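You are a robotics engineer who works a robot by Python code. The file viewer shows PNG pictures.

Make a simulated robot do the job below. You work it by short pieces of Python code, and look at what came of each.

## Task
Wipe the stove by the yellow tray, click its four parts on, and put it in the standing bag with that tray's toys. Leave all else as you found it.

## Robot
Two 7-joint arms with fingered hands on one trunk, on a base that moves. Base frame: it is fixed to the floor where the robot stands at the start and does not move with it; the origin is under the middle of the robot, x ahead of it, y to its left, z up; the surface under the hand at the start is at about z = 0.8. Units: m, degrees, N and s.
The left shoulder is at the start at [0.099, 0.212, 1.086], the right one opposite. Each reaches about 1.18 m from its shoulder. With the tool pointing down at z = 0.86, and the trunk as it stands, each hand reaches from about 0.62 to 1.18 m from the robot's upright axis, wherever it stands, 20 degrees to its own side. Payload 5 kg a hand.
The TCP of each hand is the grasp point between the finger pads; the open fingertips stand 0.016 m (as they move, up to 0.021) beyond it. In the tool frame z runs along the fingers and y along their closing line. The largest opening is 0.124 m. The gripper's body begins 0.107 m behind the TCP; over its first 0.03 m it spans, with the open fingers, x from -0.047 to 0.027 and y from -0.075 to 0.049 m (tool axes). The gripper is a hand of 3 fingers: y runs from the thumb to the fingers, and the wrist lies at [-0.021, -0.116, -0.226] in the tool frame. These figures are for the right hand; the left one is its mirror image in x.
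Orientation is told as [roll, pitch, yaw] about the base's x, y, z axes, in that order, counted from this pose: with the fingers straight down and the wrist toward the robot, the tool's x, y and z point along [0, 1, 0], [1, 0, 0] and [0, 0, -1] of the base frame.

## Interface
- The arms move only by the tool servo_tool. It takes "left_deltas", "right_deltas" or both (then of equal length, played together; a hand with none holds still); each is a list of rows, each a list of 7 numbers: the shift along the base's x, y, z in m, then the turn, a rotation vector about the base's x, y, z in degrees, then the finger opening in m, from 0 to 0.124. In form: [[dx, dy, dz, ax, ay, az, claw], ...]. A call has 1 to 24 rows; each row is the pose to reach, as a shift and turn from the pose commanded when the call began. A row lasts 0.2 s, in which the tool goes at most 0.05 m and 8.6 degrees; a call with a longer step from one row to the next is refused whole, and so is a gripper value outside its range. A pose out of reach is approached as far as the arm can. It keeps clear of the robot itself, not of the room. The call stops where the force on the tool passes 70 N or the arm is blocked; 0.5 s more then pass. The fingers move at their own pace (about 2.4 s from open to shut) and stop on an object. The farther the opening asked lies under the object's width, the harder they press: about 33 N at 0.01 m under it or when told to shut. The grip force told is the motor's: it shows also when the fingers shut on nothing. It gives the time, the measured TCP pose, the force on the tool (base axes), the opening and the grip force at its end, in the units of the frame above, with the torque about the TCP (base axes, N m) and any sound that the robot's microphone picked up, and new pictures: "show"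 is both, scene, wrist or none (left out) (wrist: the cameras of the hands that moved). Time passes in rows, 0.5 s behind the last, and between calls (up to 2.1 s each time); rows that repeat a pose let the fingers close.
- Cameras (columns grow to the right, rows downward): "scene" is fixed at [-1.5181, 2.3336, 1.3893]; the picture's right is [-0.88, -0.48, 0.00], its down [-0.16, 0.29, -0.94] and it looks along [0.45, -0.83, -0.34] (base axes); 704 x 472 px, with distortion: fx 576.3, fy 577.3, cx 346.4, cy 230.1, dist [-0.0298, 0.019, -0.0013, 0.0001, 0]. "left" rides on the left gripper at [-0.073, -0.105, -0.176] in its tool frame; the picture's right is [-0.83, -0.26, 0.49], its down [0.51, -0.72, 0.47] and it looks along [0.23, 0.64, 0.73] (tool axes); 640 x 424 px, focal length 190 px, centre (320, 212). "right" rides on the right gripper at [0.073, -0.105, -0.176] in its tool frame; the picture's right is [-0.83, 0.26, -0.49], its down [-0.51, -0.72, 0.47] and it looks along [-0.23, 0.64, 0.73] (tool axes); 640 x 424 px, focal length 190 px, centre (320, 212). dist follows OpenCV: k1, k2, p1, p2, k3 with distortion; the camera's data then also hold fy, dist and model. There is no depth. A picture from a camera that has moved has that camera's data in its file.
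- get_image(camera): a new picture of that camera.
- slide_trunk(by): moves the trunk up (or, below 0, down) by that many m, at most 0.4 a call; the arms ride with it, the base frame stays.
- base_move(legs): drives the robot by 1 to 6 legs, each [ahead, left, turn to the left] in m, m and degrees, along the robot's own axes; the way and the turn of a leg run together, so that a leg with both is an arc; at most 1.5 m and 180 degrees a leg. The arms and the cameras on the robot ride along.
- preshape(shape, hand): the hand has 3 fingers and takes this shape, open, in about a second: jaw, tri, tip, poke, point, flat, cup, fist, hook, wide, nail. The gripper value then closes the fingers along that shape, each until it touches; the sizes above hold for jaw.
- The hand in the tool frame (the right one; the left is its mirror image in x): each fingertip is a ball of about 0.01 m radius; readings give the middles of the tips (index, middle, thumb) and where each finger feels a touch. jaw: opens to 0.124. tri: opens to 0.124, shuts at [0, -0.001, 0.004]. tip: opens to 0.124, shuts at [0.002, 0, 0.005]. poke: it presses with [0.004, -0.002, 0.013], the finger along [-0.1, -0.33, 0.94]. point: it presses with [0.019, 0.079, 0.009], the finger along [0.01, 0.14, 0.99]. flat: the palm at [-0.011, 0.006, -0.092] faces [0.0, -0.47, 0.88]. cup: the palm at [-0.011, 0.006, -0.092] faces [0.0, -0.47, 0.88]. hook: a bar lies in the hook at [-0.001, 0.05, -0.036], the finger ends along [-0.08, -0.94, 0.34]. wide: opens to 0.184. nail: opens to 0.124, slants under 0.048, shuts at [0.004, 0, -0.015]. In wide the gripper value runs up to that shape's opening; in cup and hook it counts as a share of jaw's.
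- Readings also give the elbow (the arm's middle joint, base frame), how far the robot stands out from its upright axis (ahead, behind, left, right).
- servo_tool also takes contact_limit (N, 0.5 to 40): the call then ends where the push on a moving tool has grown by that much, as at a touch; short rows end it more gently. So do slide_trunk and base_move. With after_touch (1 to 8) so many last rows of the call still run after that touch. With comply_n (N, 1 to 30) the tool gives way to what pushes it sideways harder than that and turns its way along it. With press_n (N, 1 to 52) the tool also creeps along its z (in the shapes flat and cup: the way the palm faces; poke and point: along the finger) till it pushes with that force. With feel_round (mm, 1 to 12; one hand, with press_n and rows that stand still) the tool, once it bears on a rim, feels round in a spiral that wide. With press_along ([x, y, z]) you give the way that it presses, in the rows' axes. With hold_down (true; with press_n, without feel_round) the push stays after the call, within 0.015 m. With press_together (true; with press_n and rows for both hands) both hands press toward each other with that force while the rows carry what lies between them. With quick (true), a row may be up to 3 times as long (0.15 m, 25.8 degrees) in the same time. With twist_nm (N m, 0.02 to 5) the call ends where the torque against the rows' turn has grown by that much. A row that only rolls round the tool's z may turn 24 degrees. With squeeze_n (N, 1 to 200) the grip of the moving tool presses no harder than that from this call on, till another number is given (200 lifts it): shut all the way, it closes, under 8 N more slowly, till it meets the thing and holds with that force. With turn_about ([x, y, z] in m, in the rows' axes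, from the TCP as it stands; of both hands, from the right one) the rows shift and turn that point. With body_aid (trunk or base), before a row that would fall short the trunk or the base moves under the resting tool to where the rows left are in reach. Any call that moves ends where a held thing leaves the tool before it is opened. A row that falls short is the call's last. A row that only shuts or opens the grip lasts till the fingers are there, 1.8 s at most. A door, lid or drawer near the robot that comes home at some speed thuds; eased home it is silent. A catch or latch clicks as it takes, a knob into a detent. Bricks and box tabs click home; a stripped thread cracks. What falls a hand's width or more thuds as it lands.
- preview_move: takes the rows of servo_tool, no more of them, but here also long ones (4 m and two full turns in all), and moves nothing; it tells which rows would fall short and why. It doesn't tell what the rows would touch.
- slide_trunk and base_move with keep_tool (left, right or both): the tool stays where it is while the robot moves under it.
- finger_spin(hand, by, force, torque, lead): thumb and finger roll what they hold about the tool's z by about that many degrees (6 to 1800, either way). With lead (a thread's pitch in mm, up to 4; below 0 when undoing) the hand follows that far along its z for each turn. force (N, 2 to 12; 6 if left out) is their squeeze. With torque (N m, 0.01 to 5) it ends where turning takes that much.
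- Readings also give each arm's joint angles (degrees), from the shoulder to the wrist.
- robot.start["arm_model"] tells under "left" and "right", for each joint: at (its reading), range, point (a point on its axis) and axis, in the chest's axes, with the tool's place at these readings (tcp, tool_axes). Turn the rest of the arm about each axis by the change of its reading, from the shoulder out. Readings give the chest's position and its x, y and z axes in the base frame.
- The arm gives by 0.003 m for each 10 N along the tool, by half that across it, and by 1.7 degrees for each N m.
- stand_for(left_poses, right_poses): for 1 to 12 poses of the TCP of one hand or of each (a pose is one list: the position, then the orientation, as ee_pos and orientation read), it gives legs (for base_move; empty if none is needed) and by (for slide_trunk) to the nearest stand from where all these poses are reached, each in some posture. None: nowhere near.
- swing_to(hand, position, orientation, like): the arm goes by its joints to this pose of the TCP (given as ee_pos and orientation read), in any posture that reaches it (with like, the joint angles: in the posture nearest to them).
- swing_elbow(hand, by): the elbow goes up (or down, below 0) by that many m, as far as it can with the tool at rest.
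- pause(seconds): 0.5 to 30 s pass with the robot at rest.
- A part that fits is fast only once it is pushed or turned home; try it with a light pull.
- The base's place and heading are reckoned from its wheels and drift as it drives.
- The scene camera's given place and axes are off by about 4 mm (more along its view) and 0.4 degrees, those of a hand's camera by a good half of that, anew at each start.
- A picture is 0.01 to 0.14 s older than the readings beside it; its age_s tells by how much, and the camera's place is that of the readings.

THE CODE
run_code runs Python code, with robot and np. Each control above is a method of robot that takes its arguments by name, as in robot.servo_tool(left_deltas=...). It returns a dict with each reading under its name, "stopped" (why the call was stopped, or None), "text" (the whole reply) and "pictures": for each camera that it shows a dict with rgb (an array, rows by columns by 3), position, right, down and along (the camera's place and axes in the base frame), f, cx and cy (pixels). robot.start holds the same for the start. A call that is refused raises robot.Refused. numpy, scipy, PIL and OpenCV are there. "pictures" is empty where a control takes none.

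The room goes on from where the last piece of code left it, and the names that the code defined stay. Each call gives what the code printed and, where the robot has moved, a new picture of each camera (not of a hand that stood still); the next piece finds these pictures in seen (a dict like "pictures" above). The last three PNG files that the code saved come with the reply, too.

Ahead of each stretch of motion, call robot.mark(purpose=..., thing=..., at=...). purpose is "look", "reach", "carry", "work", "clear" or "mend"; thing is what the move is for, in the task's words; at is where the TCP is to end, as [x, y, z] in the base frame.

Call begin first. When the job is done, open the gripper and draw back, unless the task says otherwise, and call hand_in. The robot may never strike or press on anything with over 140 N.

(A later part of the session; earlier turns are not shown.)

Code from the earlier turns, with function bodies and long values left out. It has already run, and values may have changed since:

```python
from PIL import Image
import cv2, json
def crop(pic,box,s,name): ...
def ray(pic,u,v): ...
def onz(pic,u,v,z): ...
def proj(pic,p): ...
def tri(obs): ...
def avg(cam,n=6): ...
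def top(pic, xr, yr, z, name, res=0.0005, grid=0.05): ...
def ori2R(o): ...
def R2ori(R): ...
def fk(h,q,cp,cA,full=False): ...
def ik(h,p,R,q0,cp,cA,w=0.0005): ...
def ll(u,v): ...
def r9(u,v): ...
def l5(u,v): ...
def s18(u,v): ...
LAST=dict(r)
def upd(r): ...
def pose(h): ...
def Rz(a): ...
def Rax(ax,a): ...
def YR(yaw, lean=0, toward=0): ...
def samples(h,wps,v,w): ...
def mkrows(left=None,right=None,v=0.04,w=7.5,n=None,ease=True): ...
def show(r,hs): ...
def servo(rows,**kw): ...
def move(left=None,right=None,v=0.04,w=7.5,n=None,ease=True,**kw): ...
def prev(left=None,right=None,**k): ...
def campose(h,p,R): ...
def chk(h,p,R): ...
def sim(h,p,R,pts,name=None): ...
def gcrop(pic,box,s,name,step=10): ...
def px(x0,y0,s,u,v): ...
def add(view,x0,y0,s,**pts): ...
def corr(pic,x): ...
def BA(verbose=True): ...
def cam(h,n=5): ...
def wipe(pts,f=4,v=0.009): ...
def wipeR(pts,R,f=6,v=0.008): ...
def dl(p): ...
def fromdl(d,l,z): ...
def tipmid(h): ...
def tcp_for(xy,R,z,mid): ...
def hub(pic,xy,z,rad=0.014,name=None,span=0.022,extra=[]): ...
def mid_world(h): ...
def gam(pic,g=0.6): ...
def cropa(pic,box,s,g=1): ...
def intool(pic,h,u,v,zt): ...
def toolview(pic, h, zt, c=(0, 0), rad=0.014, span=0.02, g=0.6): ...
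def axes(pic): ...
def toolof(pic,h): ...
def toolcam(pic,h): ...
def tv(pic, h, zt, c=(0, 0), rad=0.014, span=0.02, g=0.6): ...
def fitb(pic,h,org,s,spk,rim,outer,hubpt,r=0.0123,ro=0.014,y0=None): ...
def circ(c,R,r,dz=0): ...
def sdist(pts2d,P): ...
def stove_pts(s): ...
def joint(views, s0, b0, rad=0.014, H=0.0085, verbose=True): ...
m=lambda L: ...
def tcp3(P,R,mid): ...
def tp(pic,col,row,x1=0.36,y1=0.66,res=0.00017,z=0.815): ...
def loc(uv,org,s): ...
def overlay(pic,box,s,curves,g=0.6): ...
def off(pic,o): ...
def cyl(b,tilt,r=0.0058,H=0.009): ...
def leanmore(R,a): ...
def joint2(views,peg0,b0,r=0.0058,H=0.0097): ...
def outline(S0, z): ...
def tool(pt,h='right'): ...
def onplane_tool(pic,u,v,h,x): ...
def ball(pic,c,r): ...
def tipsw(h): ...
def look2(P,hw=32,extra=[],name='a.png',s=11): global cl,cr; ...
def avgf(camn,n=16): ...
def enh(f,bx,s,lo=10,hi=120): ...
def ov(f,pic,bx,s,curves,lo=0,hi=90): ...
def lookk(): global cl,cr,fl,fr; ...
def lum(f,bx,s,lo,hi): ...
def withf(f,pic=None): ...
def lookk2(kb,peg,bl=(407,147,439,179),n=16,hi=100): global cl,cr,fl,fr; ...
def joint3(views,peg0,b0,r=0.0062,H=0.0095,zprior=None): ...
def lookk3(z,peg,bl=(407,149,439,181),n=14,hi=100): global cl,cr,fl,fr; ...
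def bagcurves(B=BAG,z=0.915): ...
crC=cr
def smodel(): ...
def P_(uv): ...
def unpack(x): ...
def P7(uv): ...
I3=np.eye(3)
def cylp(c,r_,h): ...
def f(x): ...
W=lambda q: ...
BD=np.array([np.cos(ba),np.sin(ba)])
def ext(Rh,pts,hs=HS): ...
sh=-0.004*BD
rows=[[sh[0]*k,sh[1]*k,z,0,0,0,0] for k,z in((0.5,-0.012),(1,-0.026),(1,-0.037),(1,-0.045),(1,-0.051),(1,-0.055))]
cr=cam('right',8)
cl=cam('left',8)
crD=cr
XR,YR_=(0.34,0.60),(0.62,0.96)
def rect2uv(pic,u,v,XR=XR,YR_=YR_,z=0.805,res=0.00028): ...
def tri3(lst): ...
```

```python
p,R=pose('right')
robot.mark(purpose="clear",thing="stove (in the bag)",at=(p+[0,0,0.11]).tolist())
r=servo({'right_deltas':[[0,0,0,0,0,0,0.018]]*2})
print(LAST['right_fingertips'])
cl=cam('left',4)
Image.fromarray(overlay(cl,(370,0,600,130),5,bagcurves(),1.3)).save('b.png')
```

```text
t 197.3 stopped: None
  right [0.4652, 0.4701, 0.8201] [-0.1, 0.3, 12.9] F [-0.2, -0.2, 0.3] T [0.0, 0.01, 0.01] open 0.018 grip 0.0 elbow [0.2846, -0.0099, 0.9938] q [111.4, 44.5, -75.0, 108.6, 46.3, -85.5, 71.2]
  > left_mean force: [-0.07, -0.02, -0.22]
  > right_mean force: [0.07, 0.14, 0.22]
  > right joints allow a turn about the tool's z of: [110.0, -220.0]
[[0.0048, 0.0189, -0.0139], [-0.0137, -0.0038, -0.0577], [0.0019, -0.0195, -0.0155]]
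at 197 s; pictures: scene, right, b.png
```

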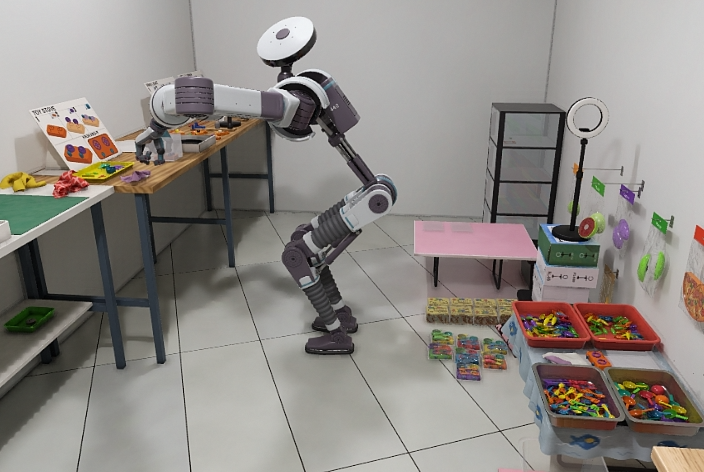

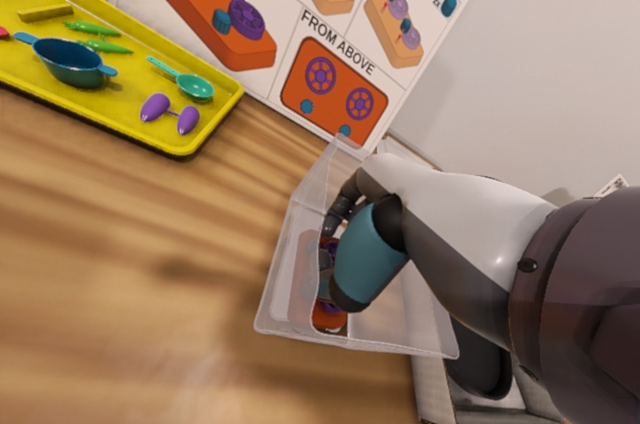

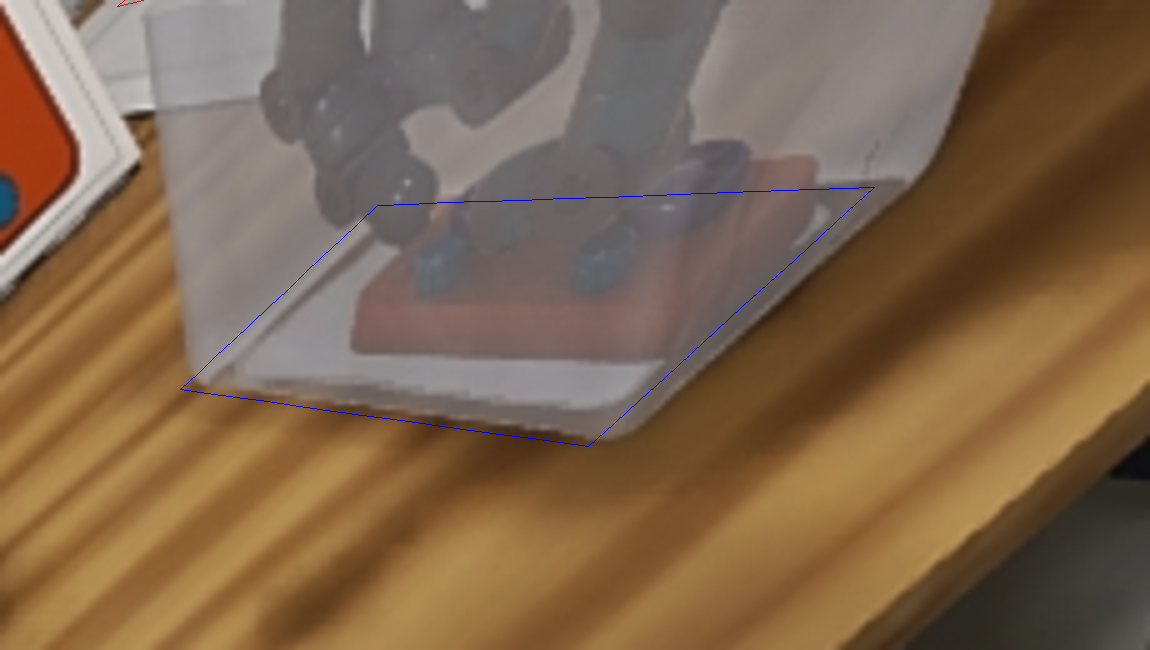

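```python
p,R=pose('right')
POT=np.array([0.4487,0.7624]);RP=YR(80)
MID=np.array([0.004,-0.001,-0.015])
T=tcp_for(POT,RP,0.826,MID)
robot.mark(purpose="reach",thing="blue pot (a toy of the yellow tray)",at=[T[0],T[1],0.803])
s_=-0.002*BD
wp=[(p+[s_[0],s_[1],0.03],R,0.018),(p+[s_[0],s_[1],0.112],R,0.018),([0.461,0.50,0.948],YR(20),0.022),([0.457,0.60,0.94],YR(45),0.04),([T[0]+0.001,T[1]-0.04,0.885],YR(73),0.048),(T+[0,0,0.02],RP,0.048),(T,RP,0.048)]
r=move(right=wp,v=0.035,w=7)
print(LAST['right_fingertips'])
look2([*POT,0.83],hw=45,s=8,extra=[(circ(np.r_[POT,0.802],I3,0.020,0.024),(0,255,0))])
Image.fromarray(gam(cr,0.8)['rgb']).resize((1280,848),Image.BICUBIC).save('b.png')
Image.fromarray(overlay(cl,(370,0,600,130),5,bagcurves(),1.3)).save('c.png')
```

```text
t 200.8 stopped: None
  right [0.4521, 0.7625, 0.8263] [0.0, -0.2, 80.0] F [-0.6, 0.0, -0.2] T [0.02, -0.01, 0.01] open 0.048 grip 0.0 elbow [0.2983, 0.2359, 0.9901] q [114.2, 14.9, -71.8, 69.2, 77.8, -62.5, -7.1]
  > right joints allow a turn about the tool's z of: [150.0, -60.0]
[[0.0029, 0.034, -0.0149], [-0.0137, -0.0038, -0.0577], [0.0032, -0.0352, -0.0166]]
box (np.int64(259), np.int64(101), np.int64(349), np.int64(191))
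box (np.int64(274), np.int64(202), np.int64(364), np.int64(292))
tips [[0.4551 0.7964 0.8413]
 [0.4428 0.7283 0.8428]
 [0.449  0.7624 0.842 ]]
at 201 s; pictures: scene, right, a.png, b.png, c.png
```

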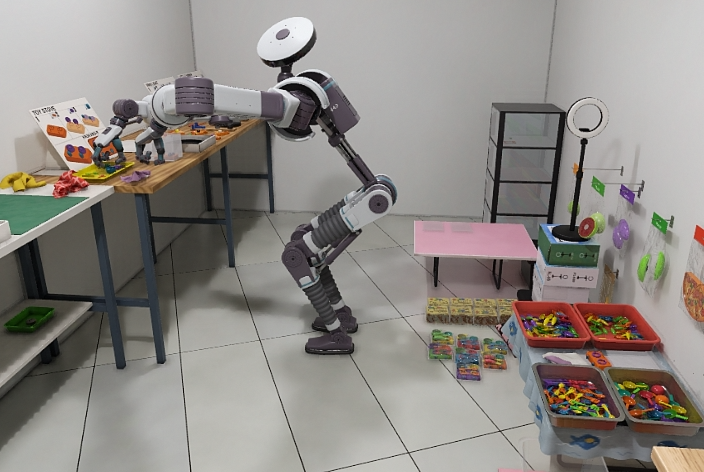

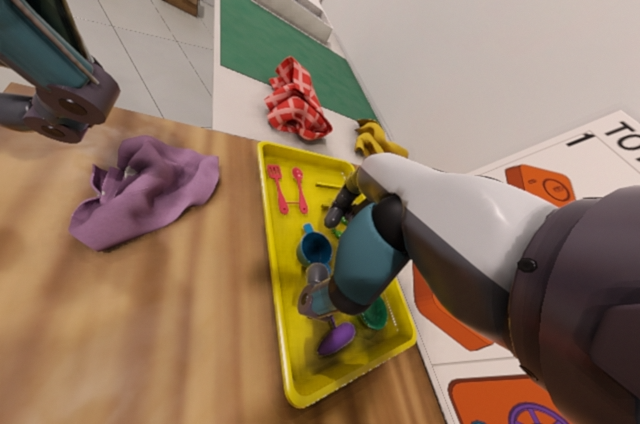

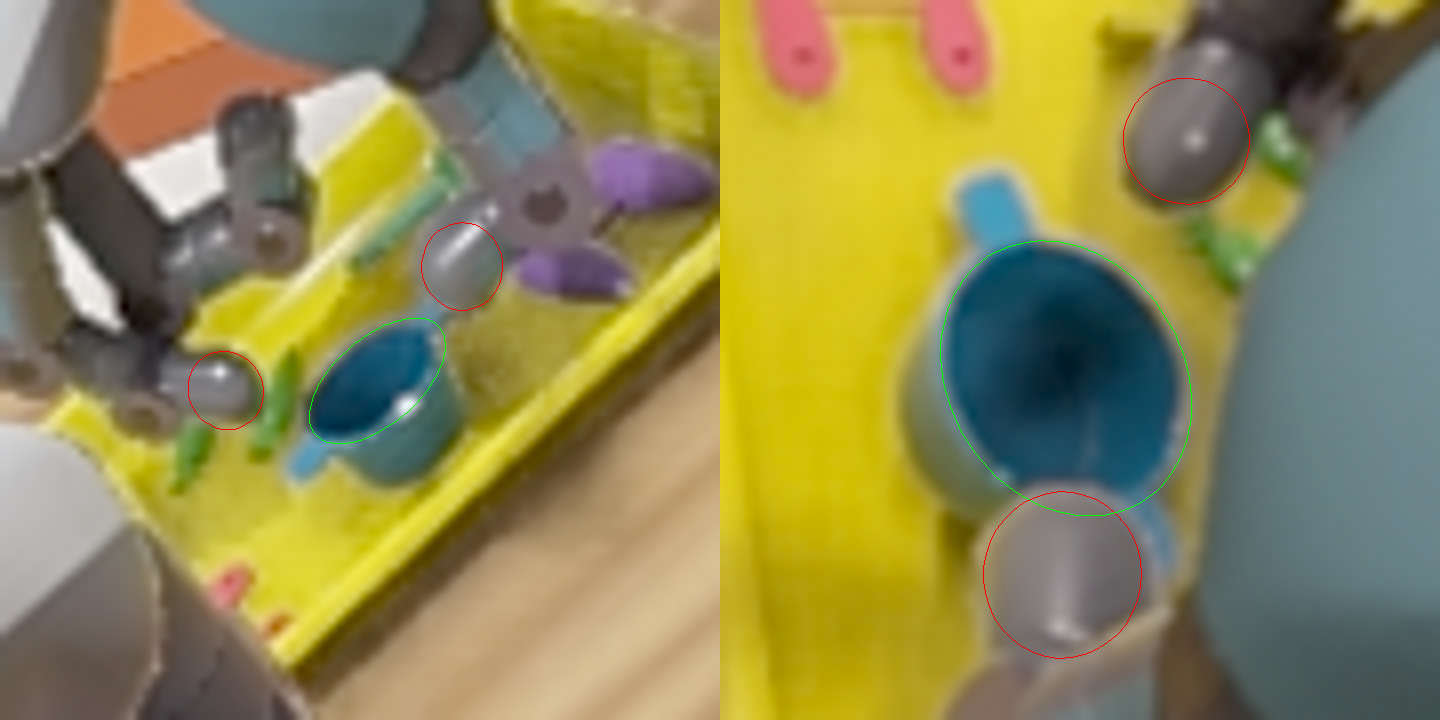

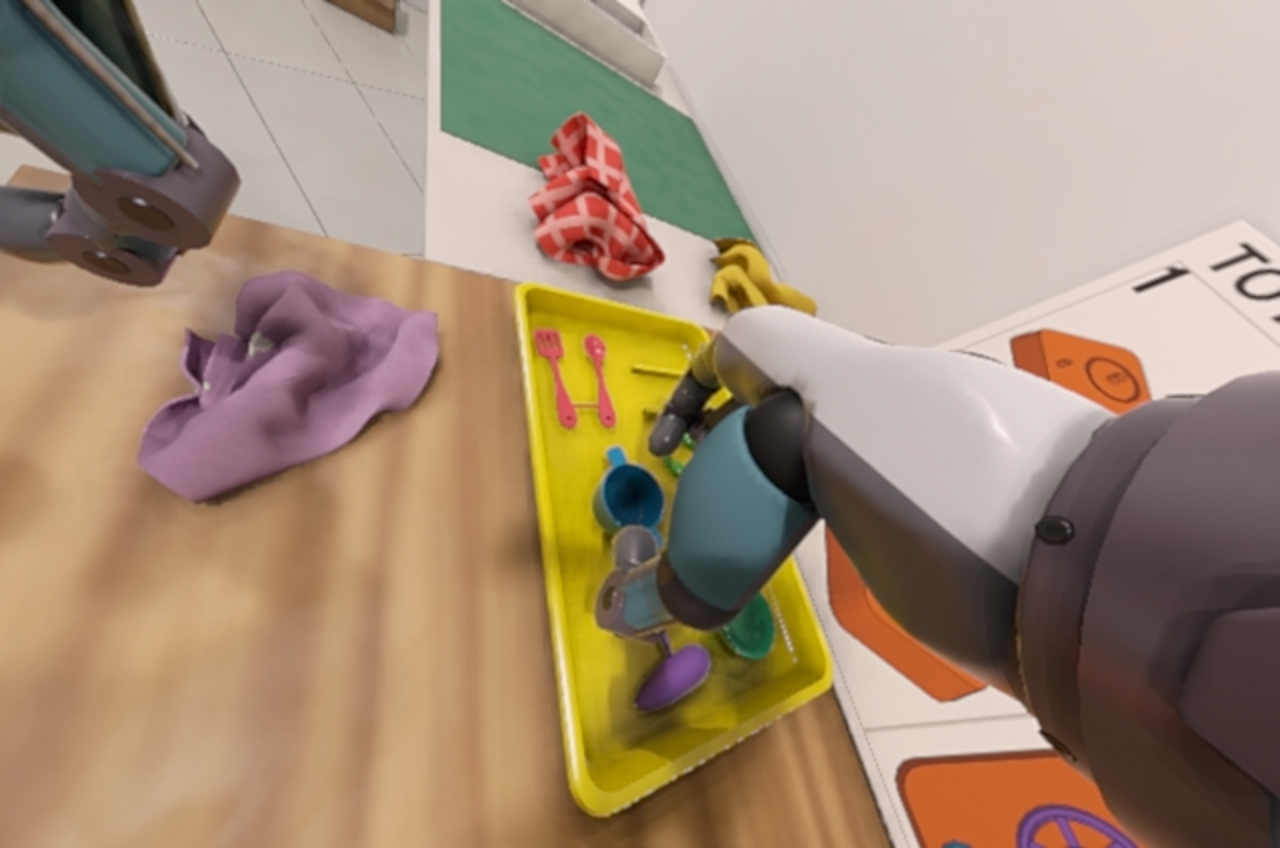

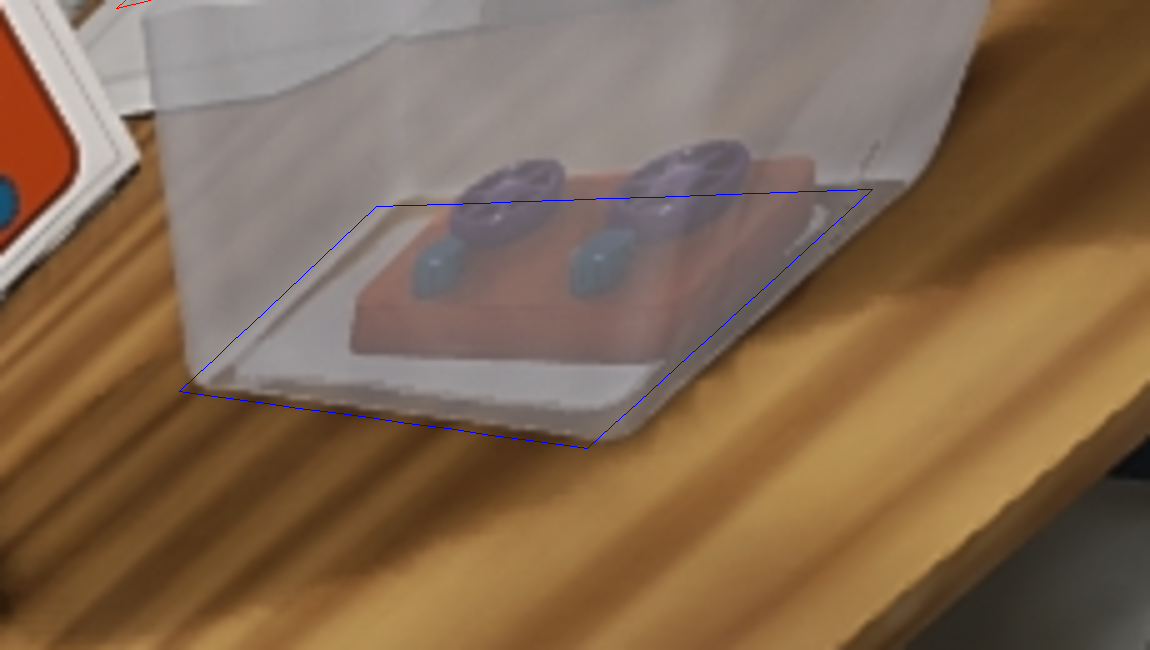

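```python
crE=cam('right',10);clE=cl;poseE=pose('right');tipsE=LAST['right_fingertips']
r=servo({'right_deltas':[[0,0,-0.010,0,0,0,0.048],[0,0,-0.019,0,0,0,0.048],[0,0,-0.0225,0,0,0,0.048]]})
r=servo({'right_deltas':[[0,0,0,0,0,0,0.02]]*2},squeeze_n=6)
print(LAST['right_fingertips'])
look2([*POT,0.82],hw=45,s=8,extra=[(circ(np.r_[POT,0.802],I3,0.020,0.024),(0,255,0))])
crF=cam('right',10)
```

```text
t 201.6 stopped: None
  right [0.4514, 0.7619, 0.8026] [0.0, -0.2, 80.0] F [0.2, -0.2, -0.3] T [0.0, -0.02, -0.01] open 0.048 grip 0.2 elbow [0.2962, 0.236, 0.9764] q [112.5, 14.9, -71.9, 68.9, 76.8, -61.3, -7.6]
  > right joints allow a turn about the tool's z of: [150.0, -60.0]
t 203.1 stopped: None
  right [0.4515, 0.7619, 0.8029] [0.0, -0.3, 80.0] F [0.4, 0.5, -0.3] T [-0.03, 0.0, 0.01] open 0.0357 grip 6.2 elbow [0.2962, 0.2331, 0.9751] q [112.5, 14.9, -71.9, 69.0, 76.8, -61.3, -7.5]
  > left_mean force: [0.07, -0.15, 0.03]
  > right_mean force: [0.14, 0.13, 0.12]
  > right_touch: [[0.0047, 0.02, -0.0168], -, [0.0054, -0.0201, -0.0181]]
  > right joints allow a turn about the tool's z of: [150.0, -60.0]
[[0.0039, 0.0268, -0.0151], [-0.0123, -0.0053, -0.0662], [0.0027, -0.0291, -0.0173]]
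box (np.int64(262), np.int64(105), np.int64(352), np.int64(195))
box (np.int64(281), np.int64(198), np.int64(371), np.int64(288))
tips [[0.4523 0.7889 0.8181]
 [0.4438 0.7336 0.82  ]
 [0.448  0.7613 0.8191]]
at 203 s; pictures: scene, right, a.png
```

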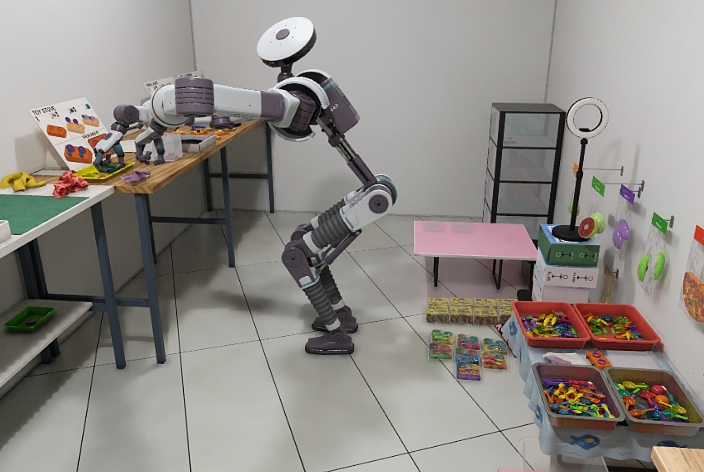

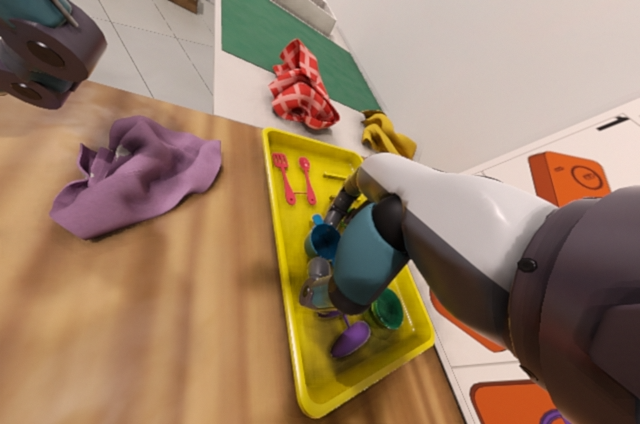

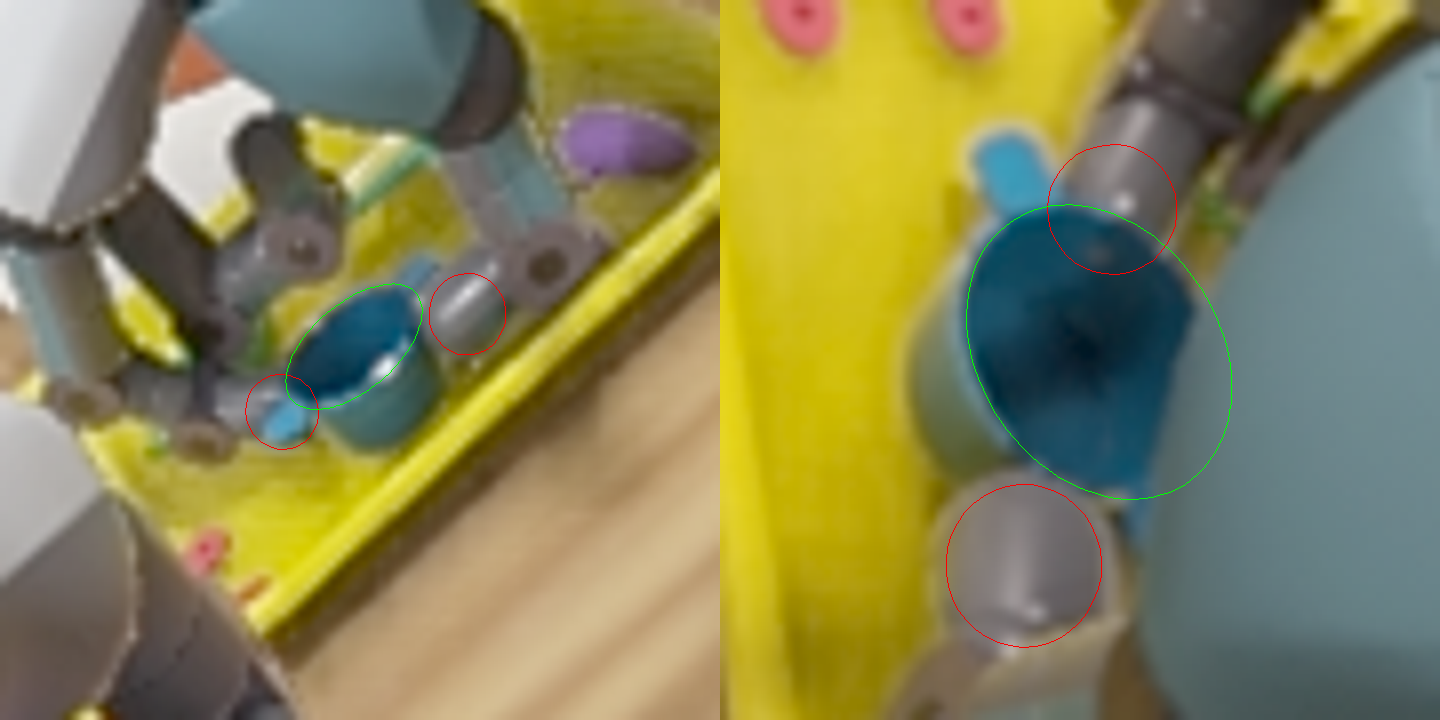

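```python
for nm,(u,v),x in [('idx PIP',(80,402),0.017),('idx DIP',(205,442),0.015),('th DIP',(547,268),0.012),('mid DIP',(300,250),-0.003)]:
    print(nm,onplane_tool(cl,*px(262,105,8,u,v),'right',x).round(4))
print('th DIP own',onplane_tool(crE,606/2-.5,597/2-.5,'right',0.012))
Image.fromarray(np.hstack([top(gam(cl,1.3),(0.34,0.58),(0.36,0.57),0.80,None,res=0.0003,grid=0.02),top(gam(crD,1.0),(0.34,0.58),(0.36,0.57),0.80,None,res=0.0003,grid=0.02)])).save('a.png')
Image.fromarray(np.hstack([top(gam(cl,1.3),(0.34,0.58),(0.36,0.57),0.824,None,res=0.0003,grid=0.02),top(gam(crD,1.0),(0.34,0.58),(0.36,0.57),0.912,None,res=0.0003,grid=0.02)])).save('b.png')
```

```text
idx PIP [ 0.017   0.0609 -0.0505]
idx DIP [ 0.015   0.0432 -0.0241]
th DIP [ 0.012  -0.0547 -0.0257]
mid DIP [-0.003  -0.0012 -0.0484]
th DIP own [ 0.012      -0.06230524 -0.04924554]
at 203 s; pictures: a.png, b.png
```

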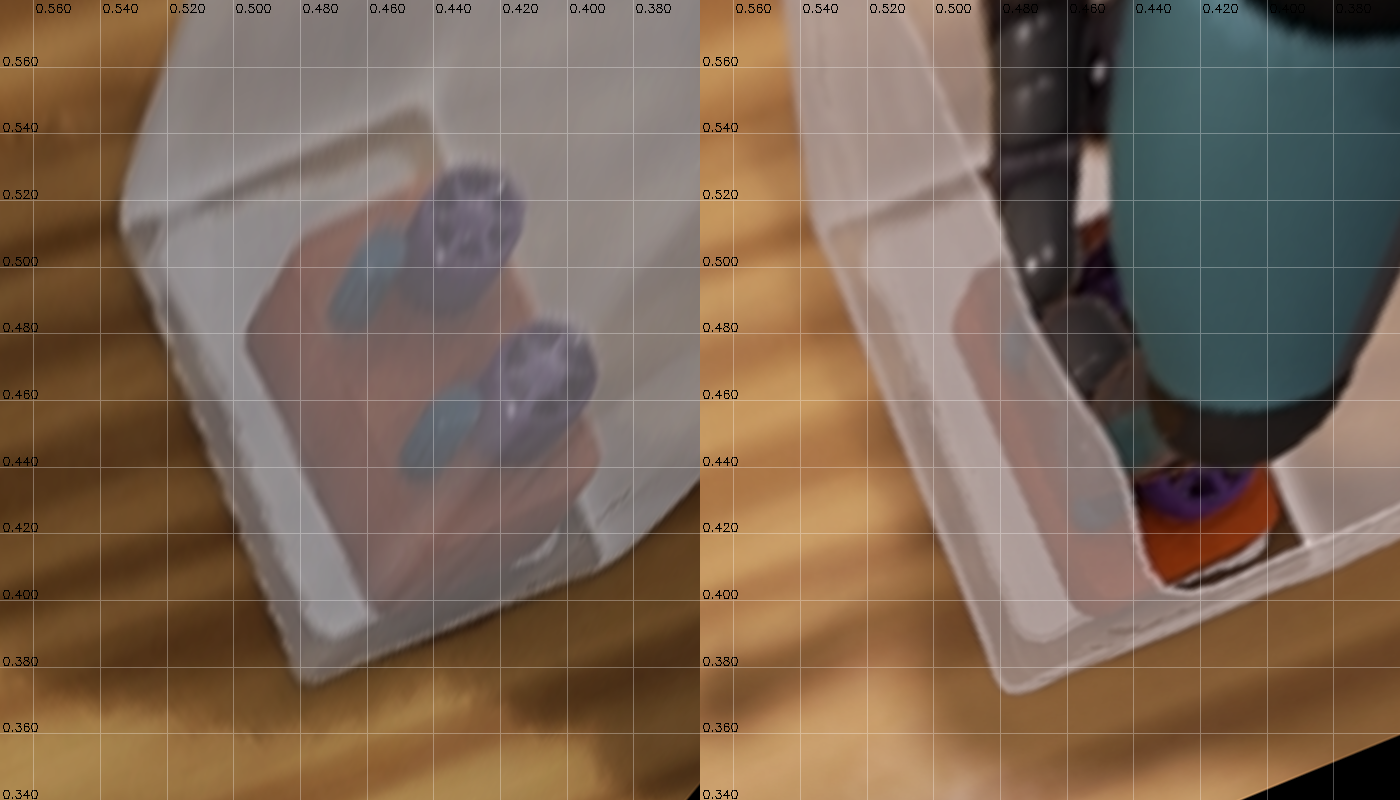

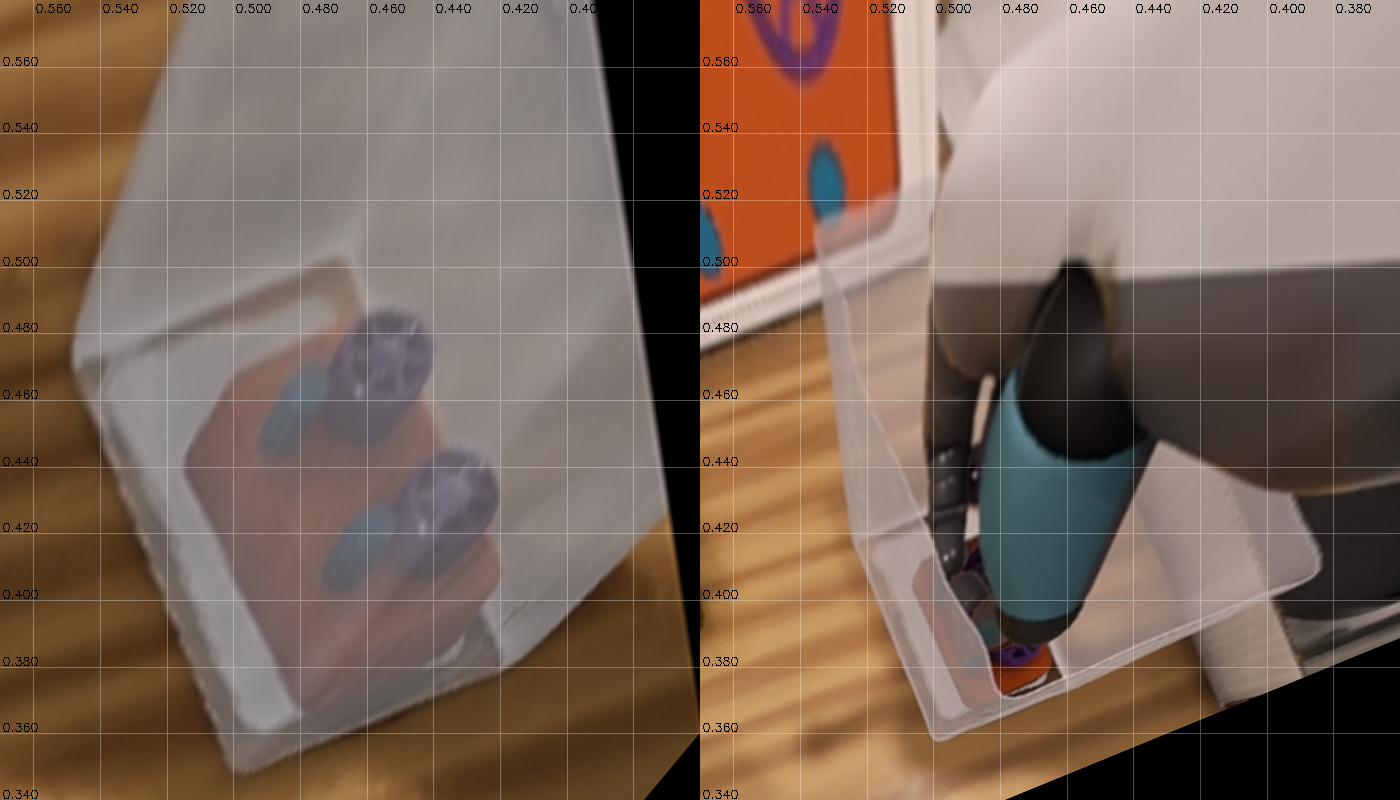

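```python
BAG=np.array([[0.371,0.481],[0.409,0.386],[0.549,0.441],[0.511,0.535]])
BC=np.array([0.460,0.4605]);ba=np.radians(21.4);BD=np.array([np.cos(ba),np.sin(ba)]);BLf=np.array([-np.sin(ba),np.cos(ba)])
def hs(op):
    k=(op-0.005)/0.031
    return [((0.006,0.010+0.017*k,-0.014),.0095),((0.005,0.030+0.014*k,-0.018-0.004*k),.011),((0.006,0.046+0.014*k,-0.042-0.007*k),.012),((0.016,0.035,-0.095),.014),((-0.016,0.036,-0.037),.012),((-0.023,0.03,-0.09),.014),((0.002,-0.044-0.012*k,-0.023-0.003*k),.011),((0,-0.05-0.006*k,-0.055),.013),((0,-0.04,-0.09),.023)]
def bagpose(yaw,op,pts=[[0,0,0]],zt=0.83):
    H=[h for h in hs(op) if zt-h[0][2]-h[1]<0.914]
    e,_=ext(YR(yaw),pts,H);xy=BC-BD*e[0].mean()-BLf*e[1].mean()
    print('yaw',yaw,'size',(e[:,1]-e[:,0]).round(3),'xy',xy.round(4));return xy
for yaw in(22,35,45,50): bagpose(yaw,0.044)
xy=bagpose(46,0.044)-0.002*BLf;RB=YR(46)
p,R=pose('right')
robot.mark(purpose="carry",thing="blue pot (into the standing bag)",at=[*xy,0.827])
wp=[(p+[0,0,0.025],R,0.02),(p+[0.001,-0.03,0.075],YR(76),0.02),([0.456,0.63,0.935],YR(62),0.02),([xy[0],xy[1]+0.04,0.95],YR(49),0.02),([*xy,0.94],RB,0.02),([*xy,0.92],RB,0.02),([*xy,0.845],RB,0.02)]
r=move(right=wp,v=0.028,w=6)
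print(LAST['right_fingertips'])
def lookbag():
    global cl,cr
    cr=cam('right',4);cl=cam('left',4)
    Image.fromarray(overlay(cr,(180,110,500,424),3.2,bagcurves(BAG,0.912),0.9)).save('a.png')
    Image.fromarray(overlay(cl,(370,0,600,130),5,bagcurves(BAG,0.912),1.3)).save('b.png')
lookbag()
```

```text
yaw 22 size [0.146 0.067] xy [0.4565 0.4625]
yaw 35 size [0.141 0.07 ] xy [0.4594 0.4574]
yaw 45 size [0.134 0.082] xy [0.4598 0.4583]
yaw 50 size [0.129 0.09 ] xy [0.4605 0.4577]
yaw 46 size [0.133 0.084] xy [0.46   0.4582]
t 207.1 stopped: None
  right [0.4617, 0.4574, 0.8455] [0.3, 0.0, 46.0] F [0.6, -0.2, -0.2] T [-0.02, -0.02, -0.02] open 0.0351 grip 6.2 elbow [0.2673, -0.0569, 0.9981] q [110.3, 50.4, -70.2, 107.4, 62.8, -68.2, 33.5]
  > right_touch: [[0.0049, 0.0196, -0.0148], -, [0.0059, -0.0201, -0.0181]]
  > right joints allow a turn about the tool's z of: [140.0, -190.0]
[[0.0039, 0.0268, -0.0151], [-0.0118, -0.0034, -0.0709], [0.0027, -0.0291, -0.0173]]
at 207 s; pictures: scene, right, a.png, b.png
```

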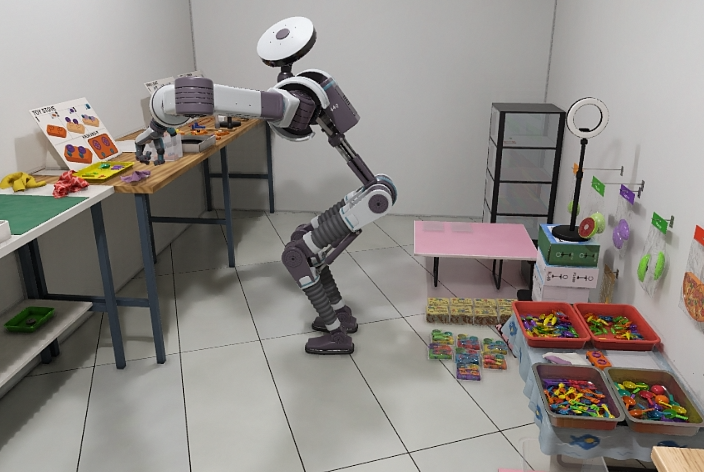

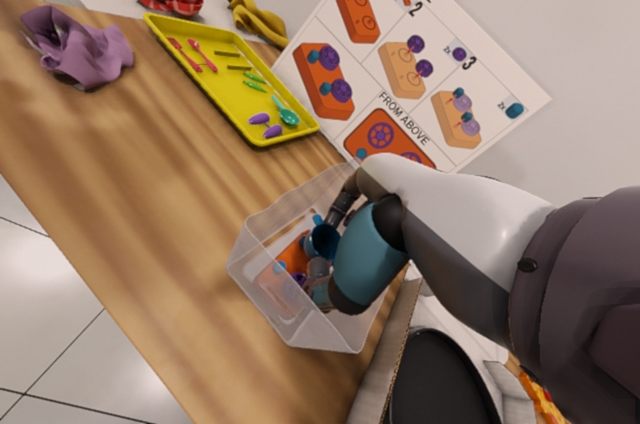

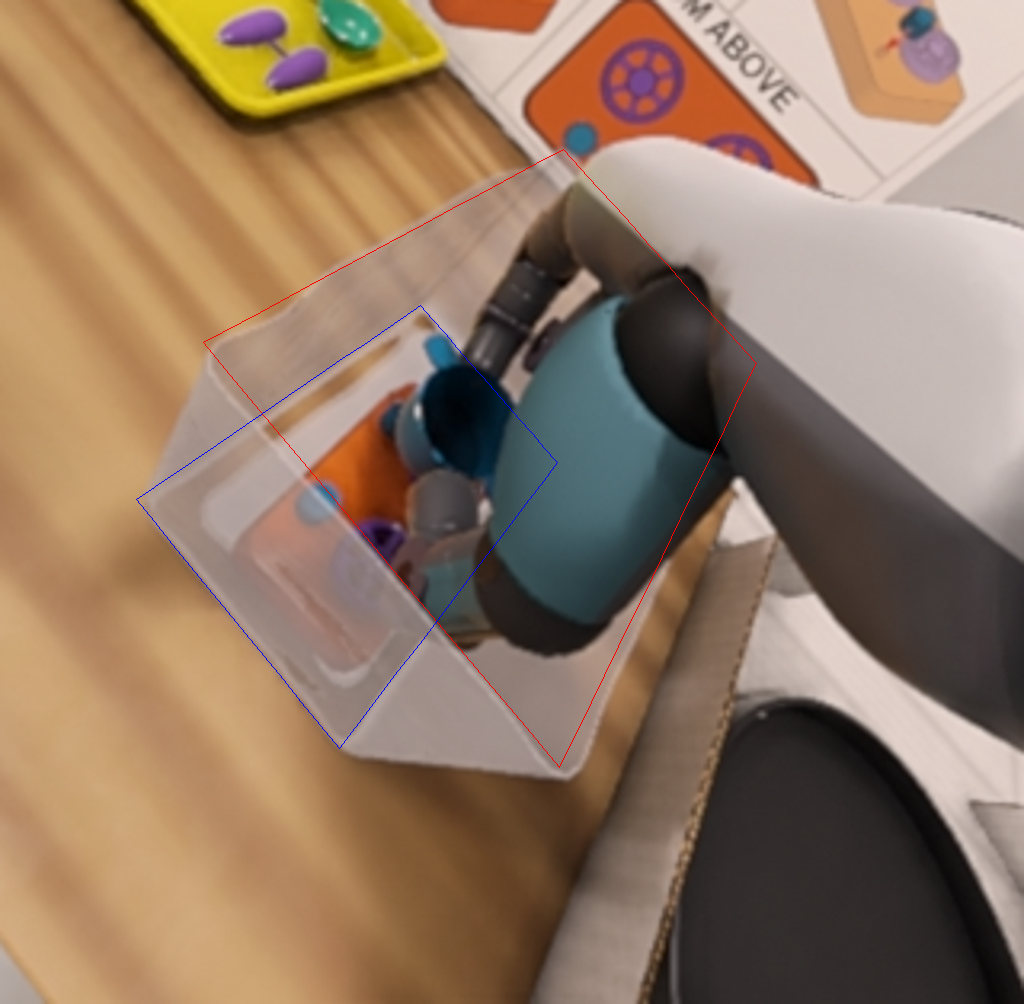

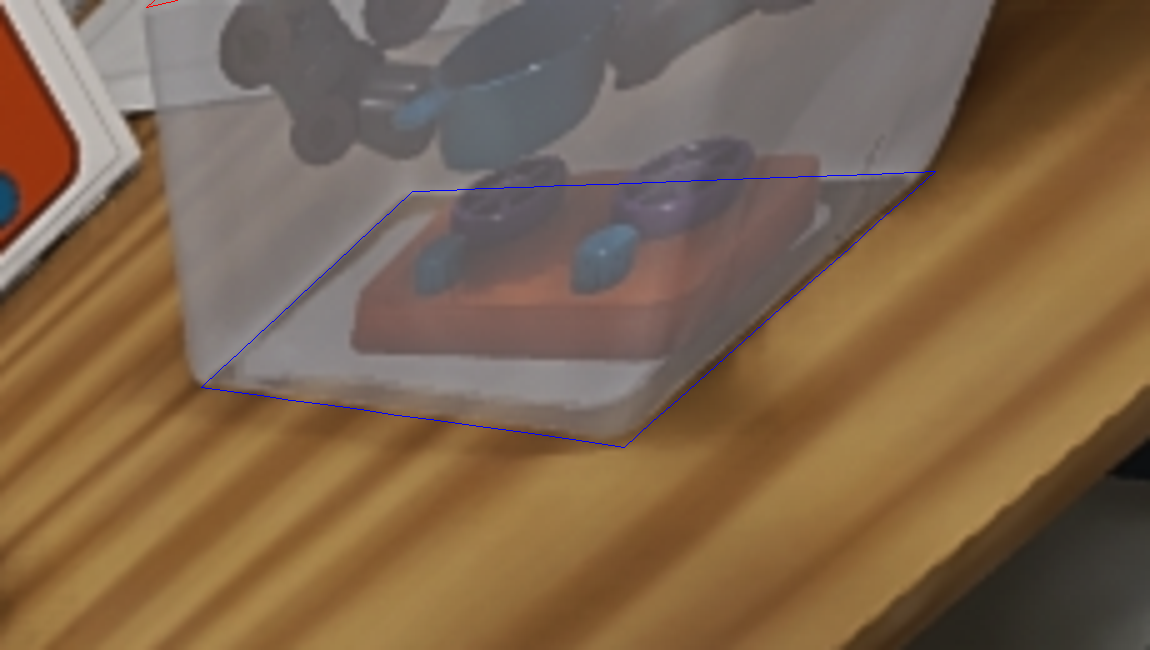

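```python
sh=0.0025*BD-0.002*BLf
r=servo({'right_deltas':[[sh[0]*.6,sh[1]*.6,-0.010,0,0,0,0.02],[sh[0],sh[1],-0.017,0,0,0,0.02],[sh[0],sh[1],-0.0195,0,0,0,0.02],[sh[0],sh[1],-0.0195,0,0,0,0.044],[sh[0],sh[1],-0.0195,0,0,0,0.044]]})
print(LAST['right_fingertips'])
crG=cr
lookbag()
```

```text
t 209.3 stopped: None
  right [0.4647, 0.4573, 0.8255] [0.2, -0.1, 46.0] F [0.2, -0.2, -0.1] T [-0.02, 0.05, 0.02] open 0.0434 grip 0.0 elbow [0.2623, -0.0577, 0.9917] q [108.7, 50.6, -70.4, 107.1, 61.6, -66.7, 33.3]
  > left_mean force: [-0.16, 0.45, 0.28]
  > right_mean force: [0.06, 0.08, 0.37]
  > right joints allow a turn about the tool's z of: [140.0, -190.0]
[[0.0029, 0.0319, -0.0137], [-0.0127, -0.0036, -0.0582], [0.003, -0.0326, -0.0158]]
at 209 s; pictures: scene, right, a.png, b.png
```

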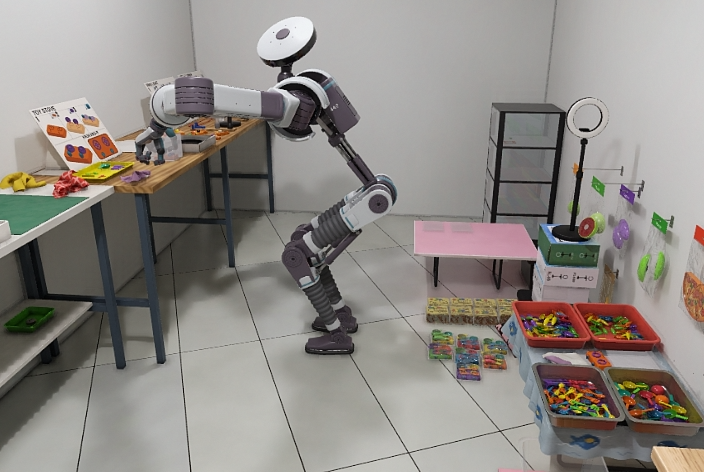

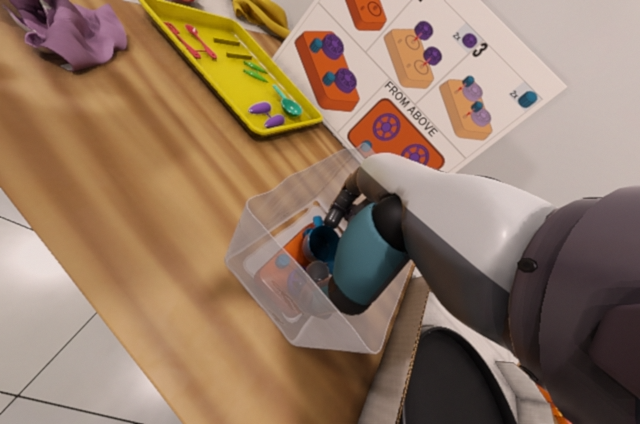

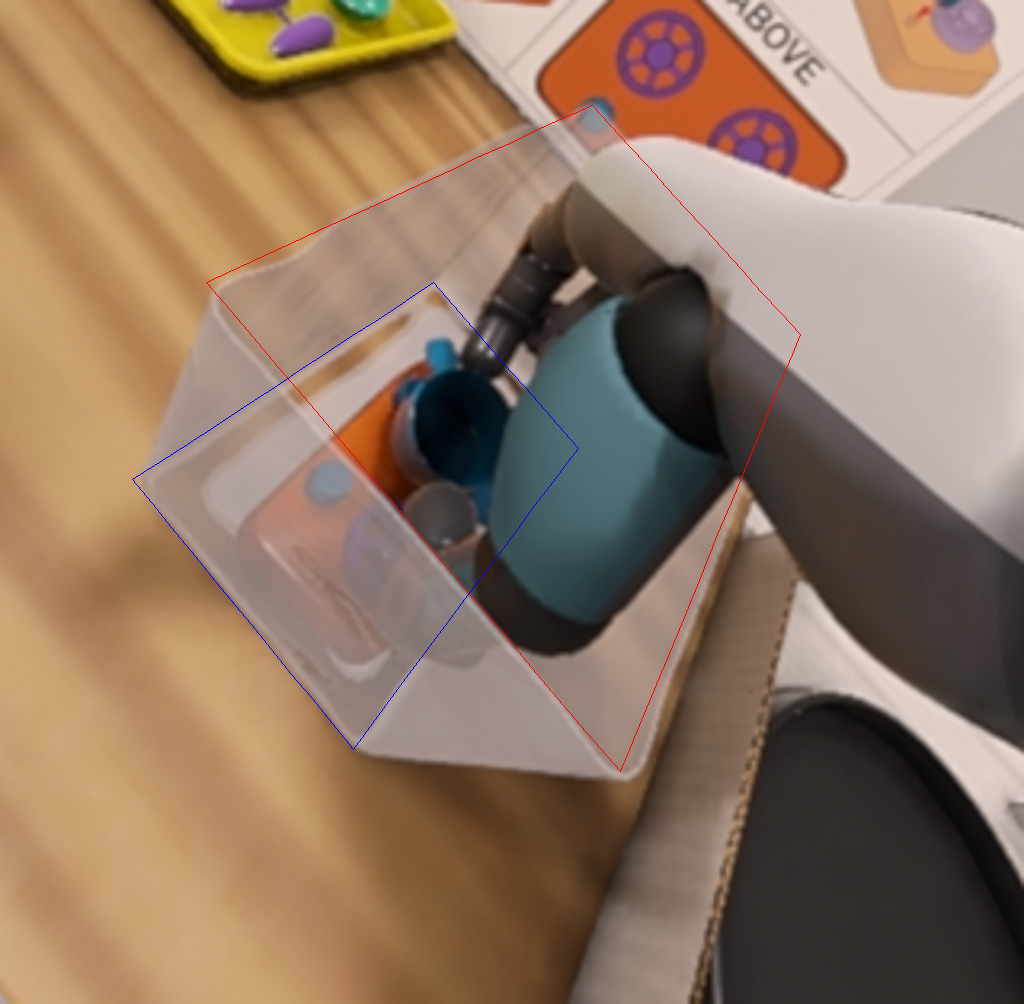

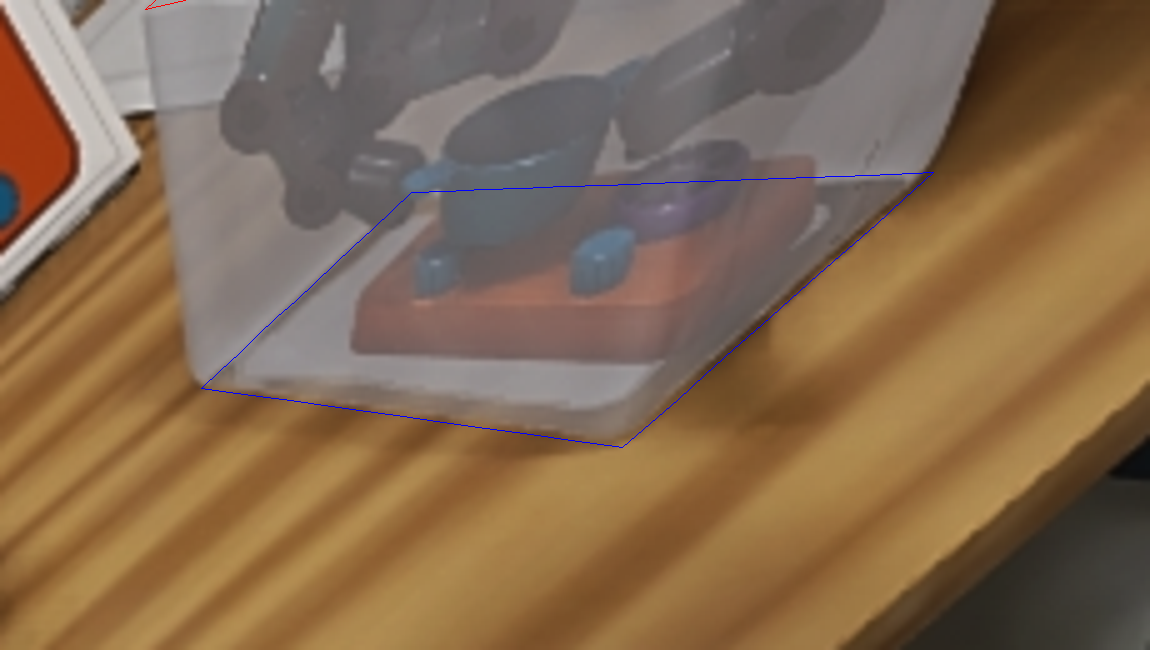

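```python
def topdl(pic,dr,lr,z,res=0.0002,grid=0.01):
    ds=np.arange(dr[1],dr[0],-res);ls=np.arange(lr[1],lr[0],-res);D,L=np.meshgrid(ds,ls,indexing='ij')
    a=np.radians(22.6);X=D*np.cos(a)-L*np.sin(a);Y=D*np.sin(a)+L*np.cos(a)
    uv=proj(pic,np.stack([X,Y,np.full_like(X,z)],-1)).astype(np.float32)
    im=cv2.remap(np.asarray(pic['rgb']).astype(np.uint8),uv[...,0],uv[...,1],cv2.INTER_CUBIC);o=im.copy()
    for x in np.arange(np.ceil(dr[0]/grid)*grid,dr[1],grid):
        r_=int(round((dr[1]-x)/res));cv2.line(o,(0,r_),(im.shape[1],r_),(255,255,255),1)
        for q in(im,o): cv2.putText(q,'%.2f'%x,(2,r_-2),0,0.4,(0,0,0),1)
    for y in np.arange(np.ceil(lr[0]/grid)*grid,lr[1],grid):
        c=int(round((lr[1]-y)/res));cv2.line(o,(c,0),(c,im.shape[0]),(255,255,255),1)
        for q in(im,o): cv2.putText(q,'%.2f'%y,(c+2,12),0,0.4,(0,0,0),1)
    return cv2.addWeighted(im,.75,o,.25,0)
print(dl([0.4487,0.7624,0]))
DR,LR=(0.645,0.835),(0.40,0.70)
Image.fromarray(topdl(crE,DR,LR,0.8045)).save('a.png')
Image.fromarray(topdl(crE,DR,LR,0.822)).save('b.png')
Image.fromarray(topdl(crC,DR,LR,0.822)).save('c.png')
print(dl(crE['position']),dl(crC['position']))
```

```text
[0.70723118 0.53142216 0.        ]
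[0.59252984 0.47798026 1.00225691] [0.45958391 0.42288358 1.15386859]
at 209 s; pictures: a.png, b.png, c.png
```

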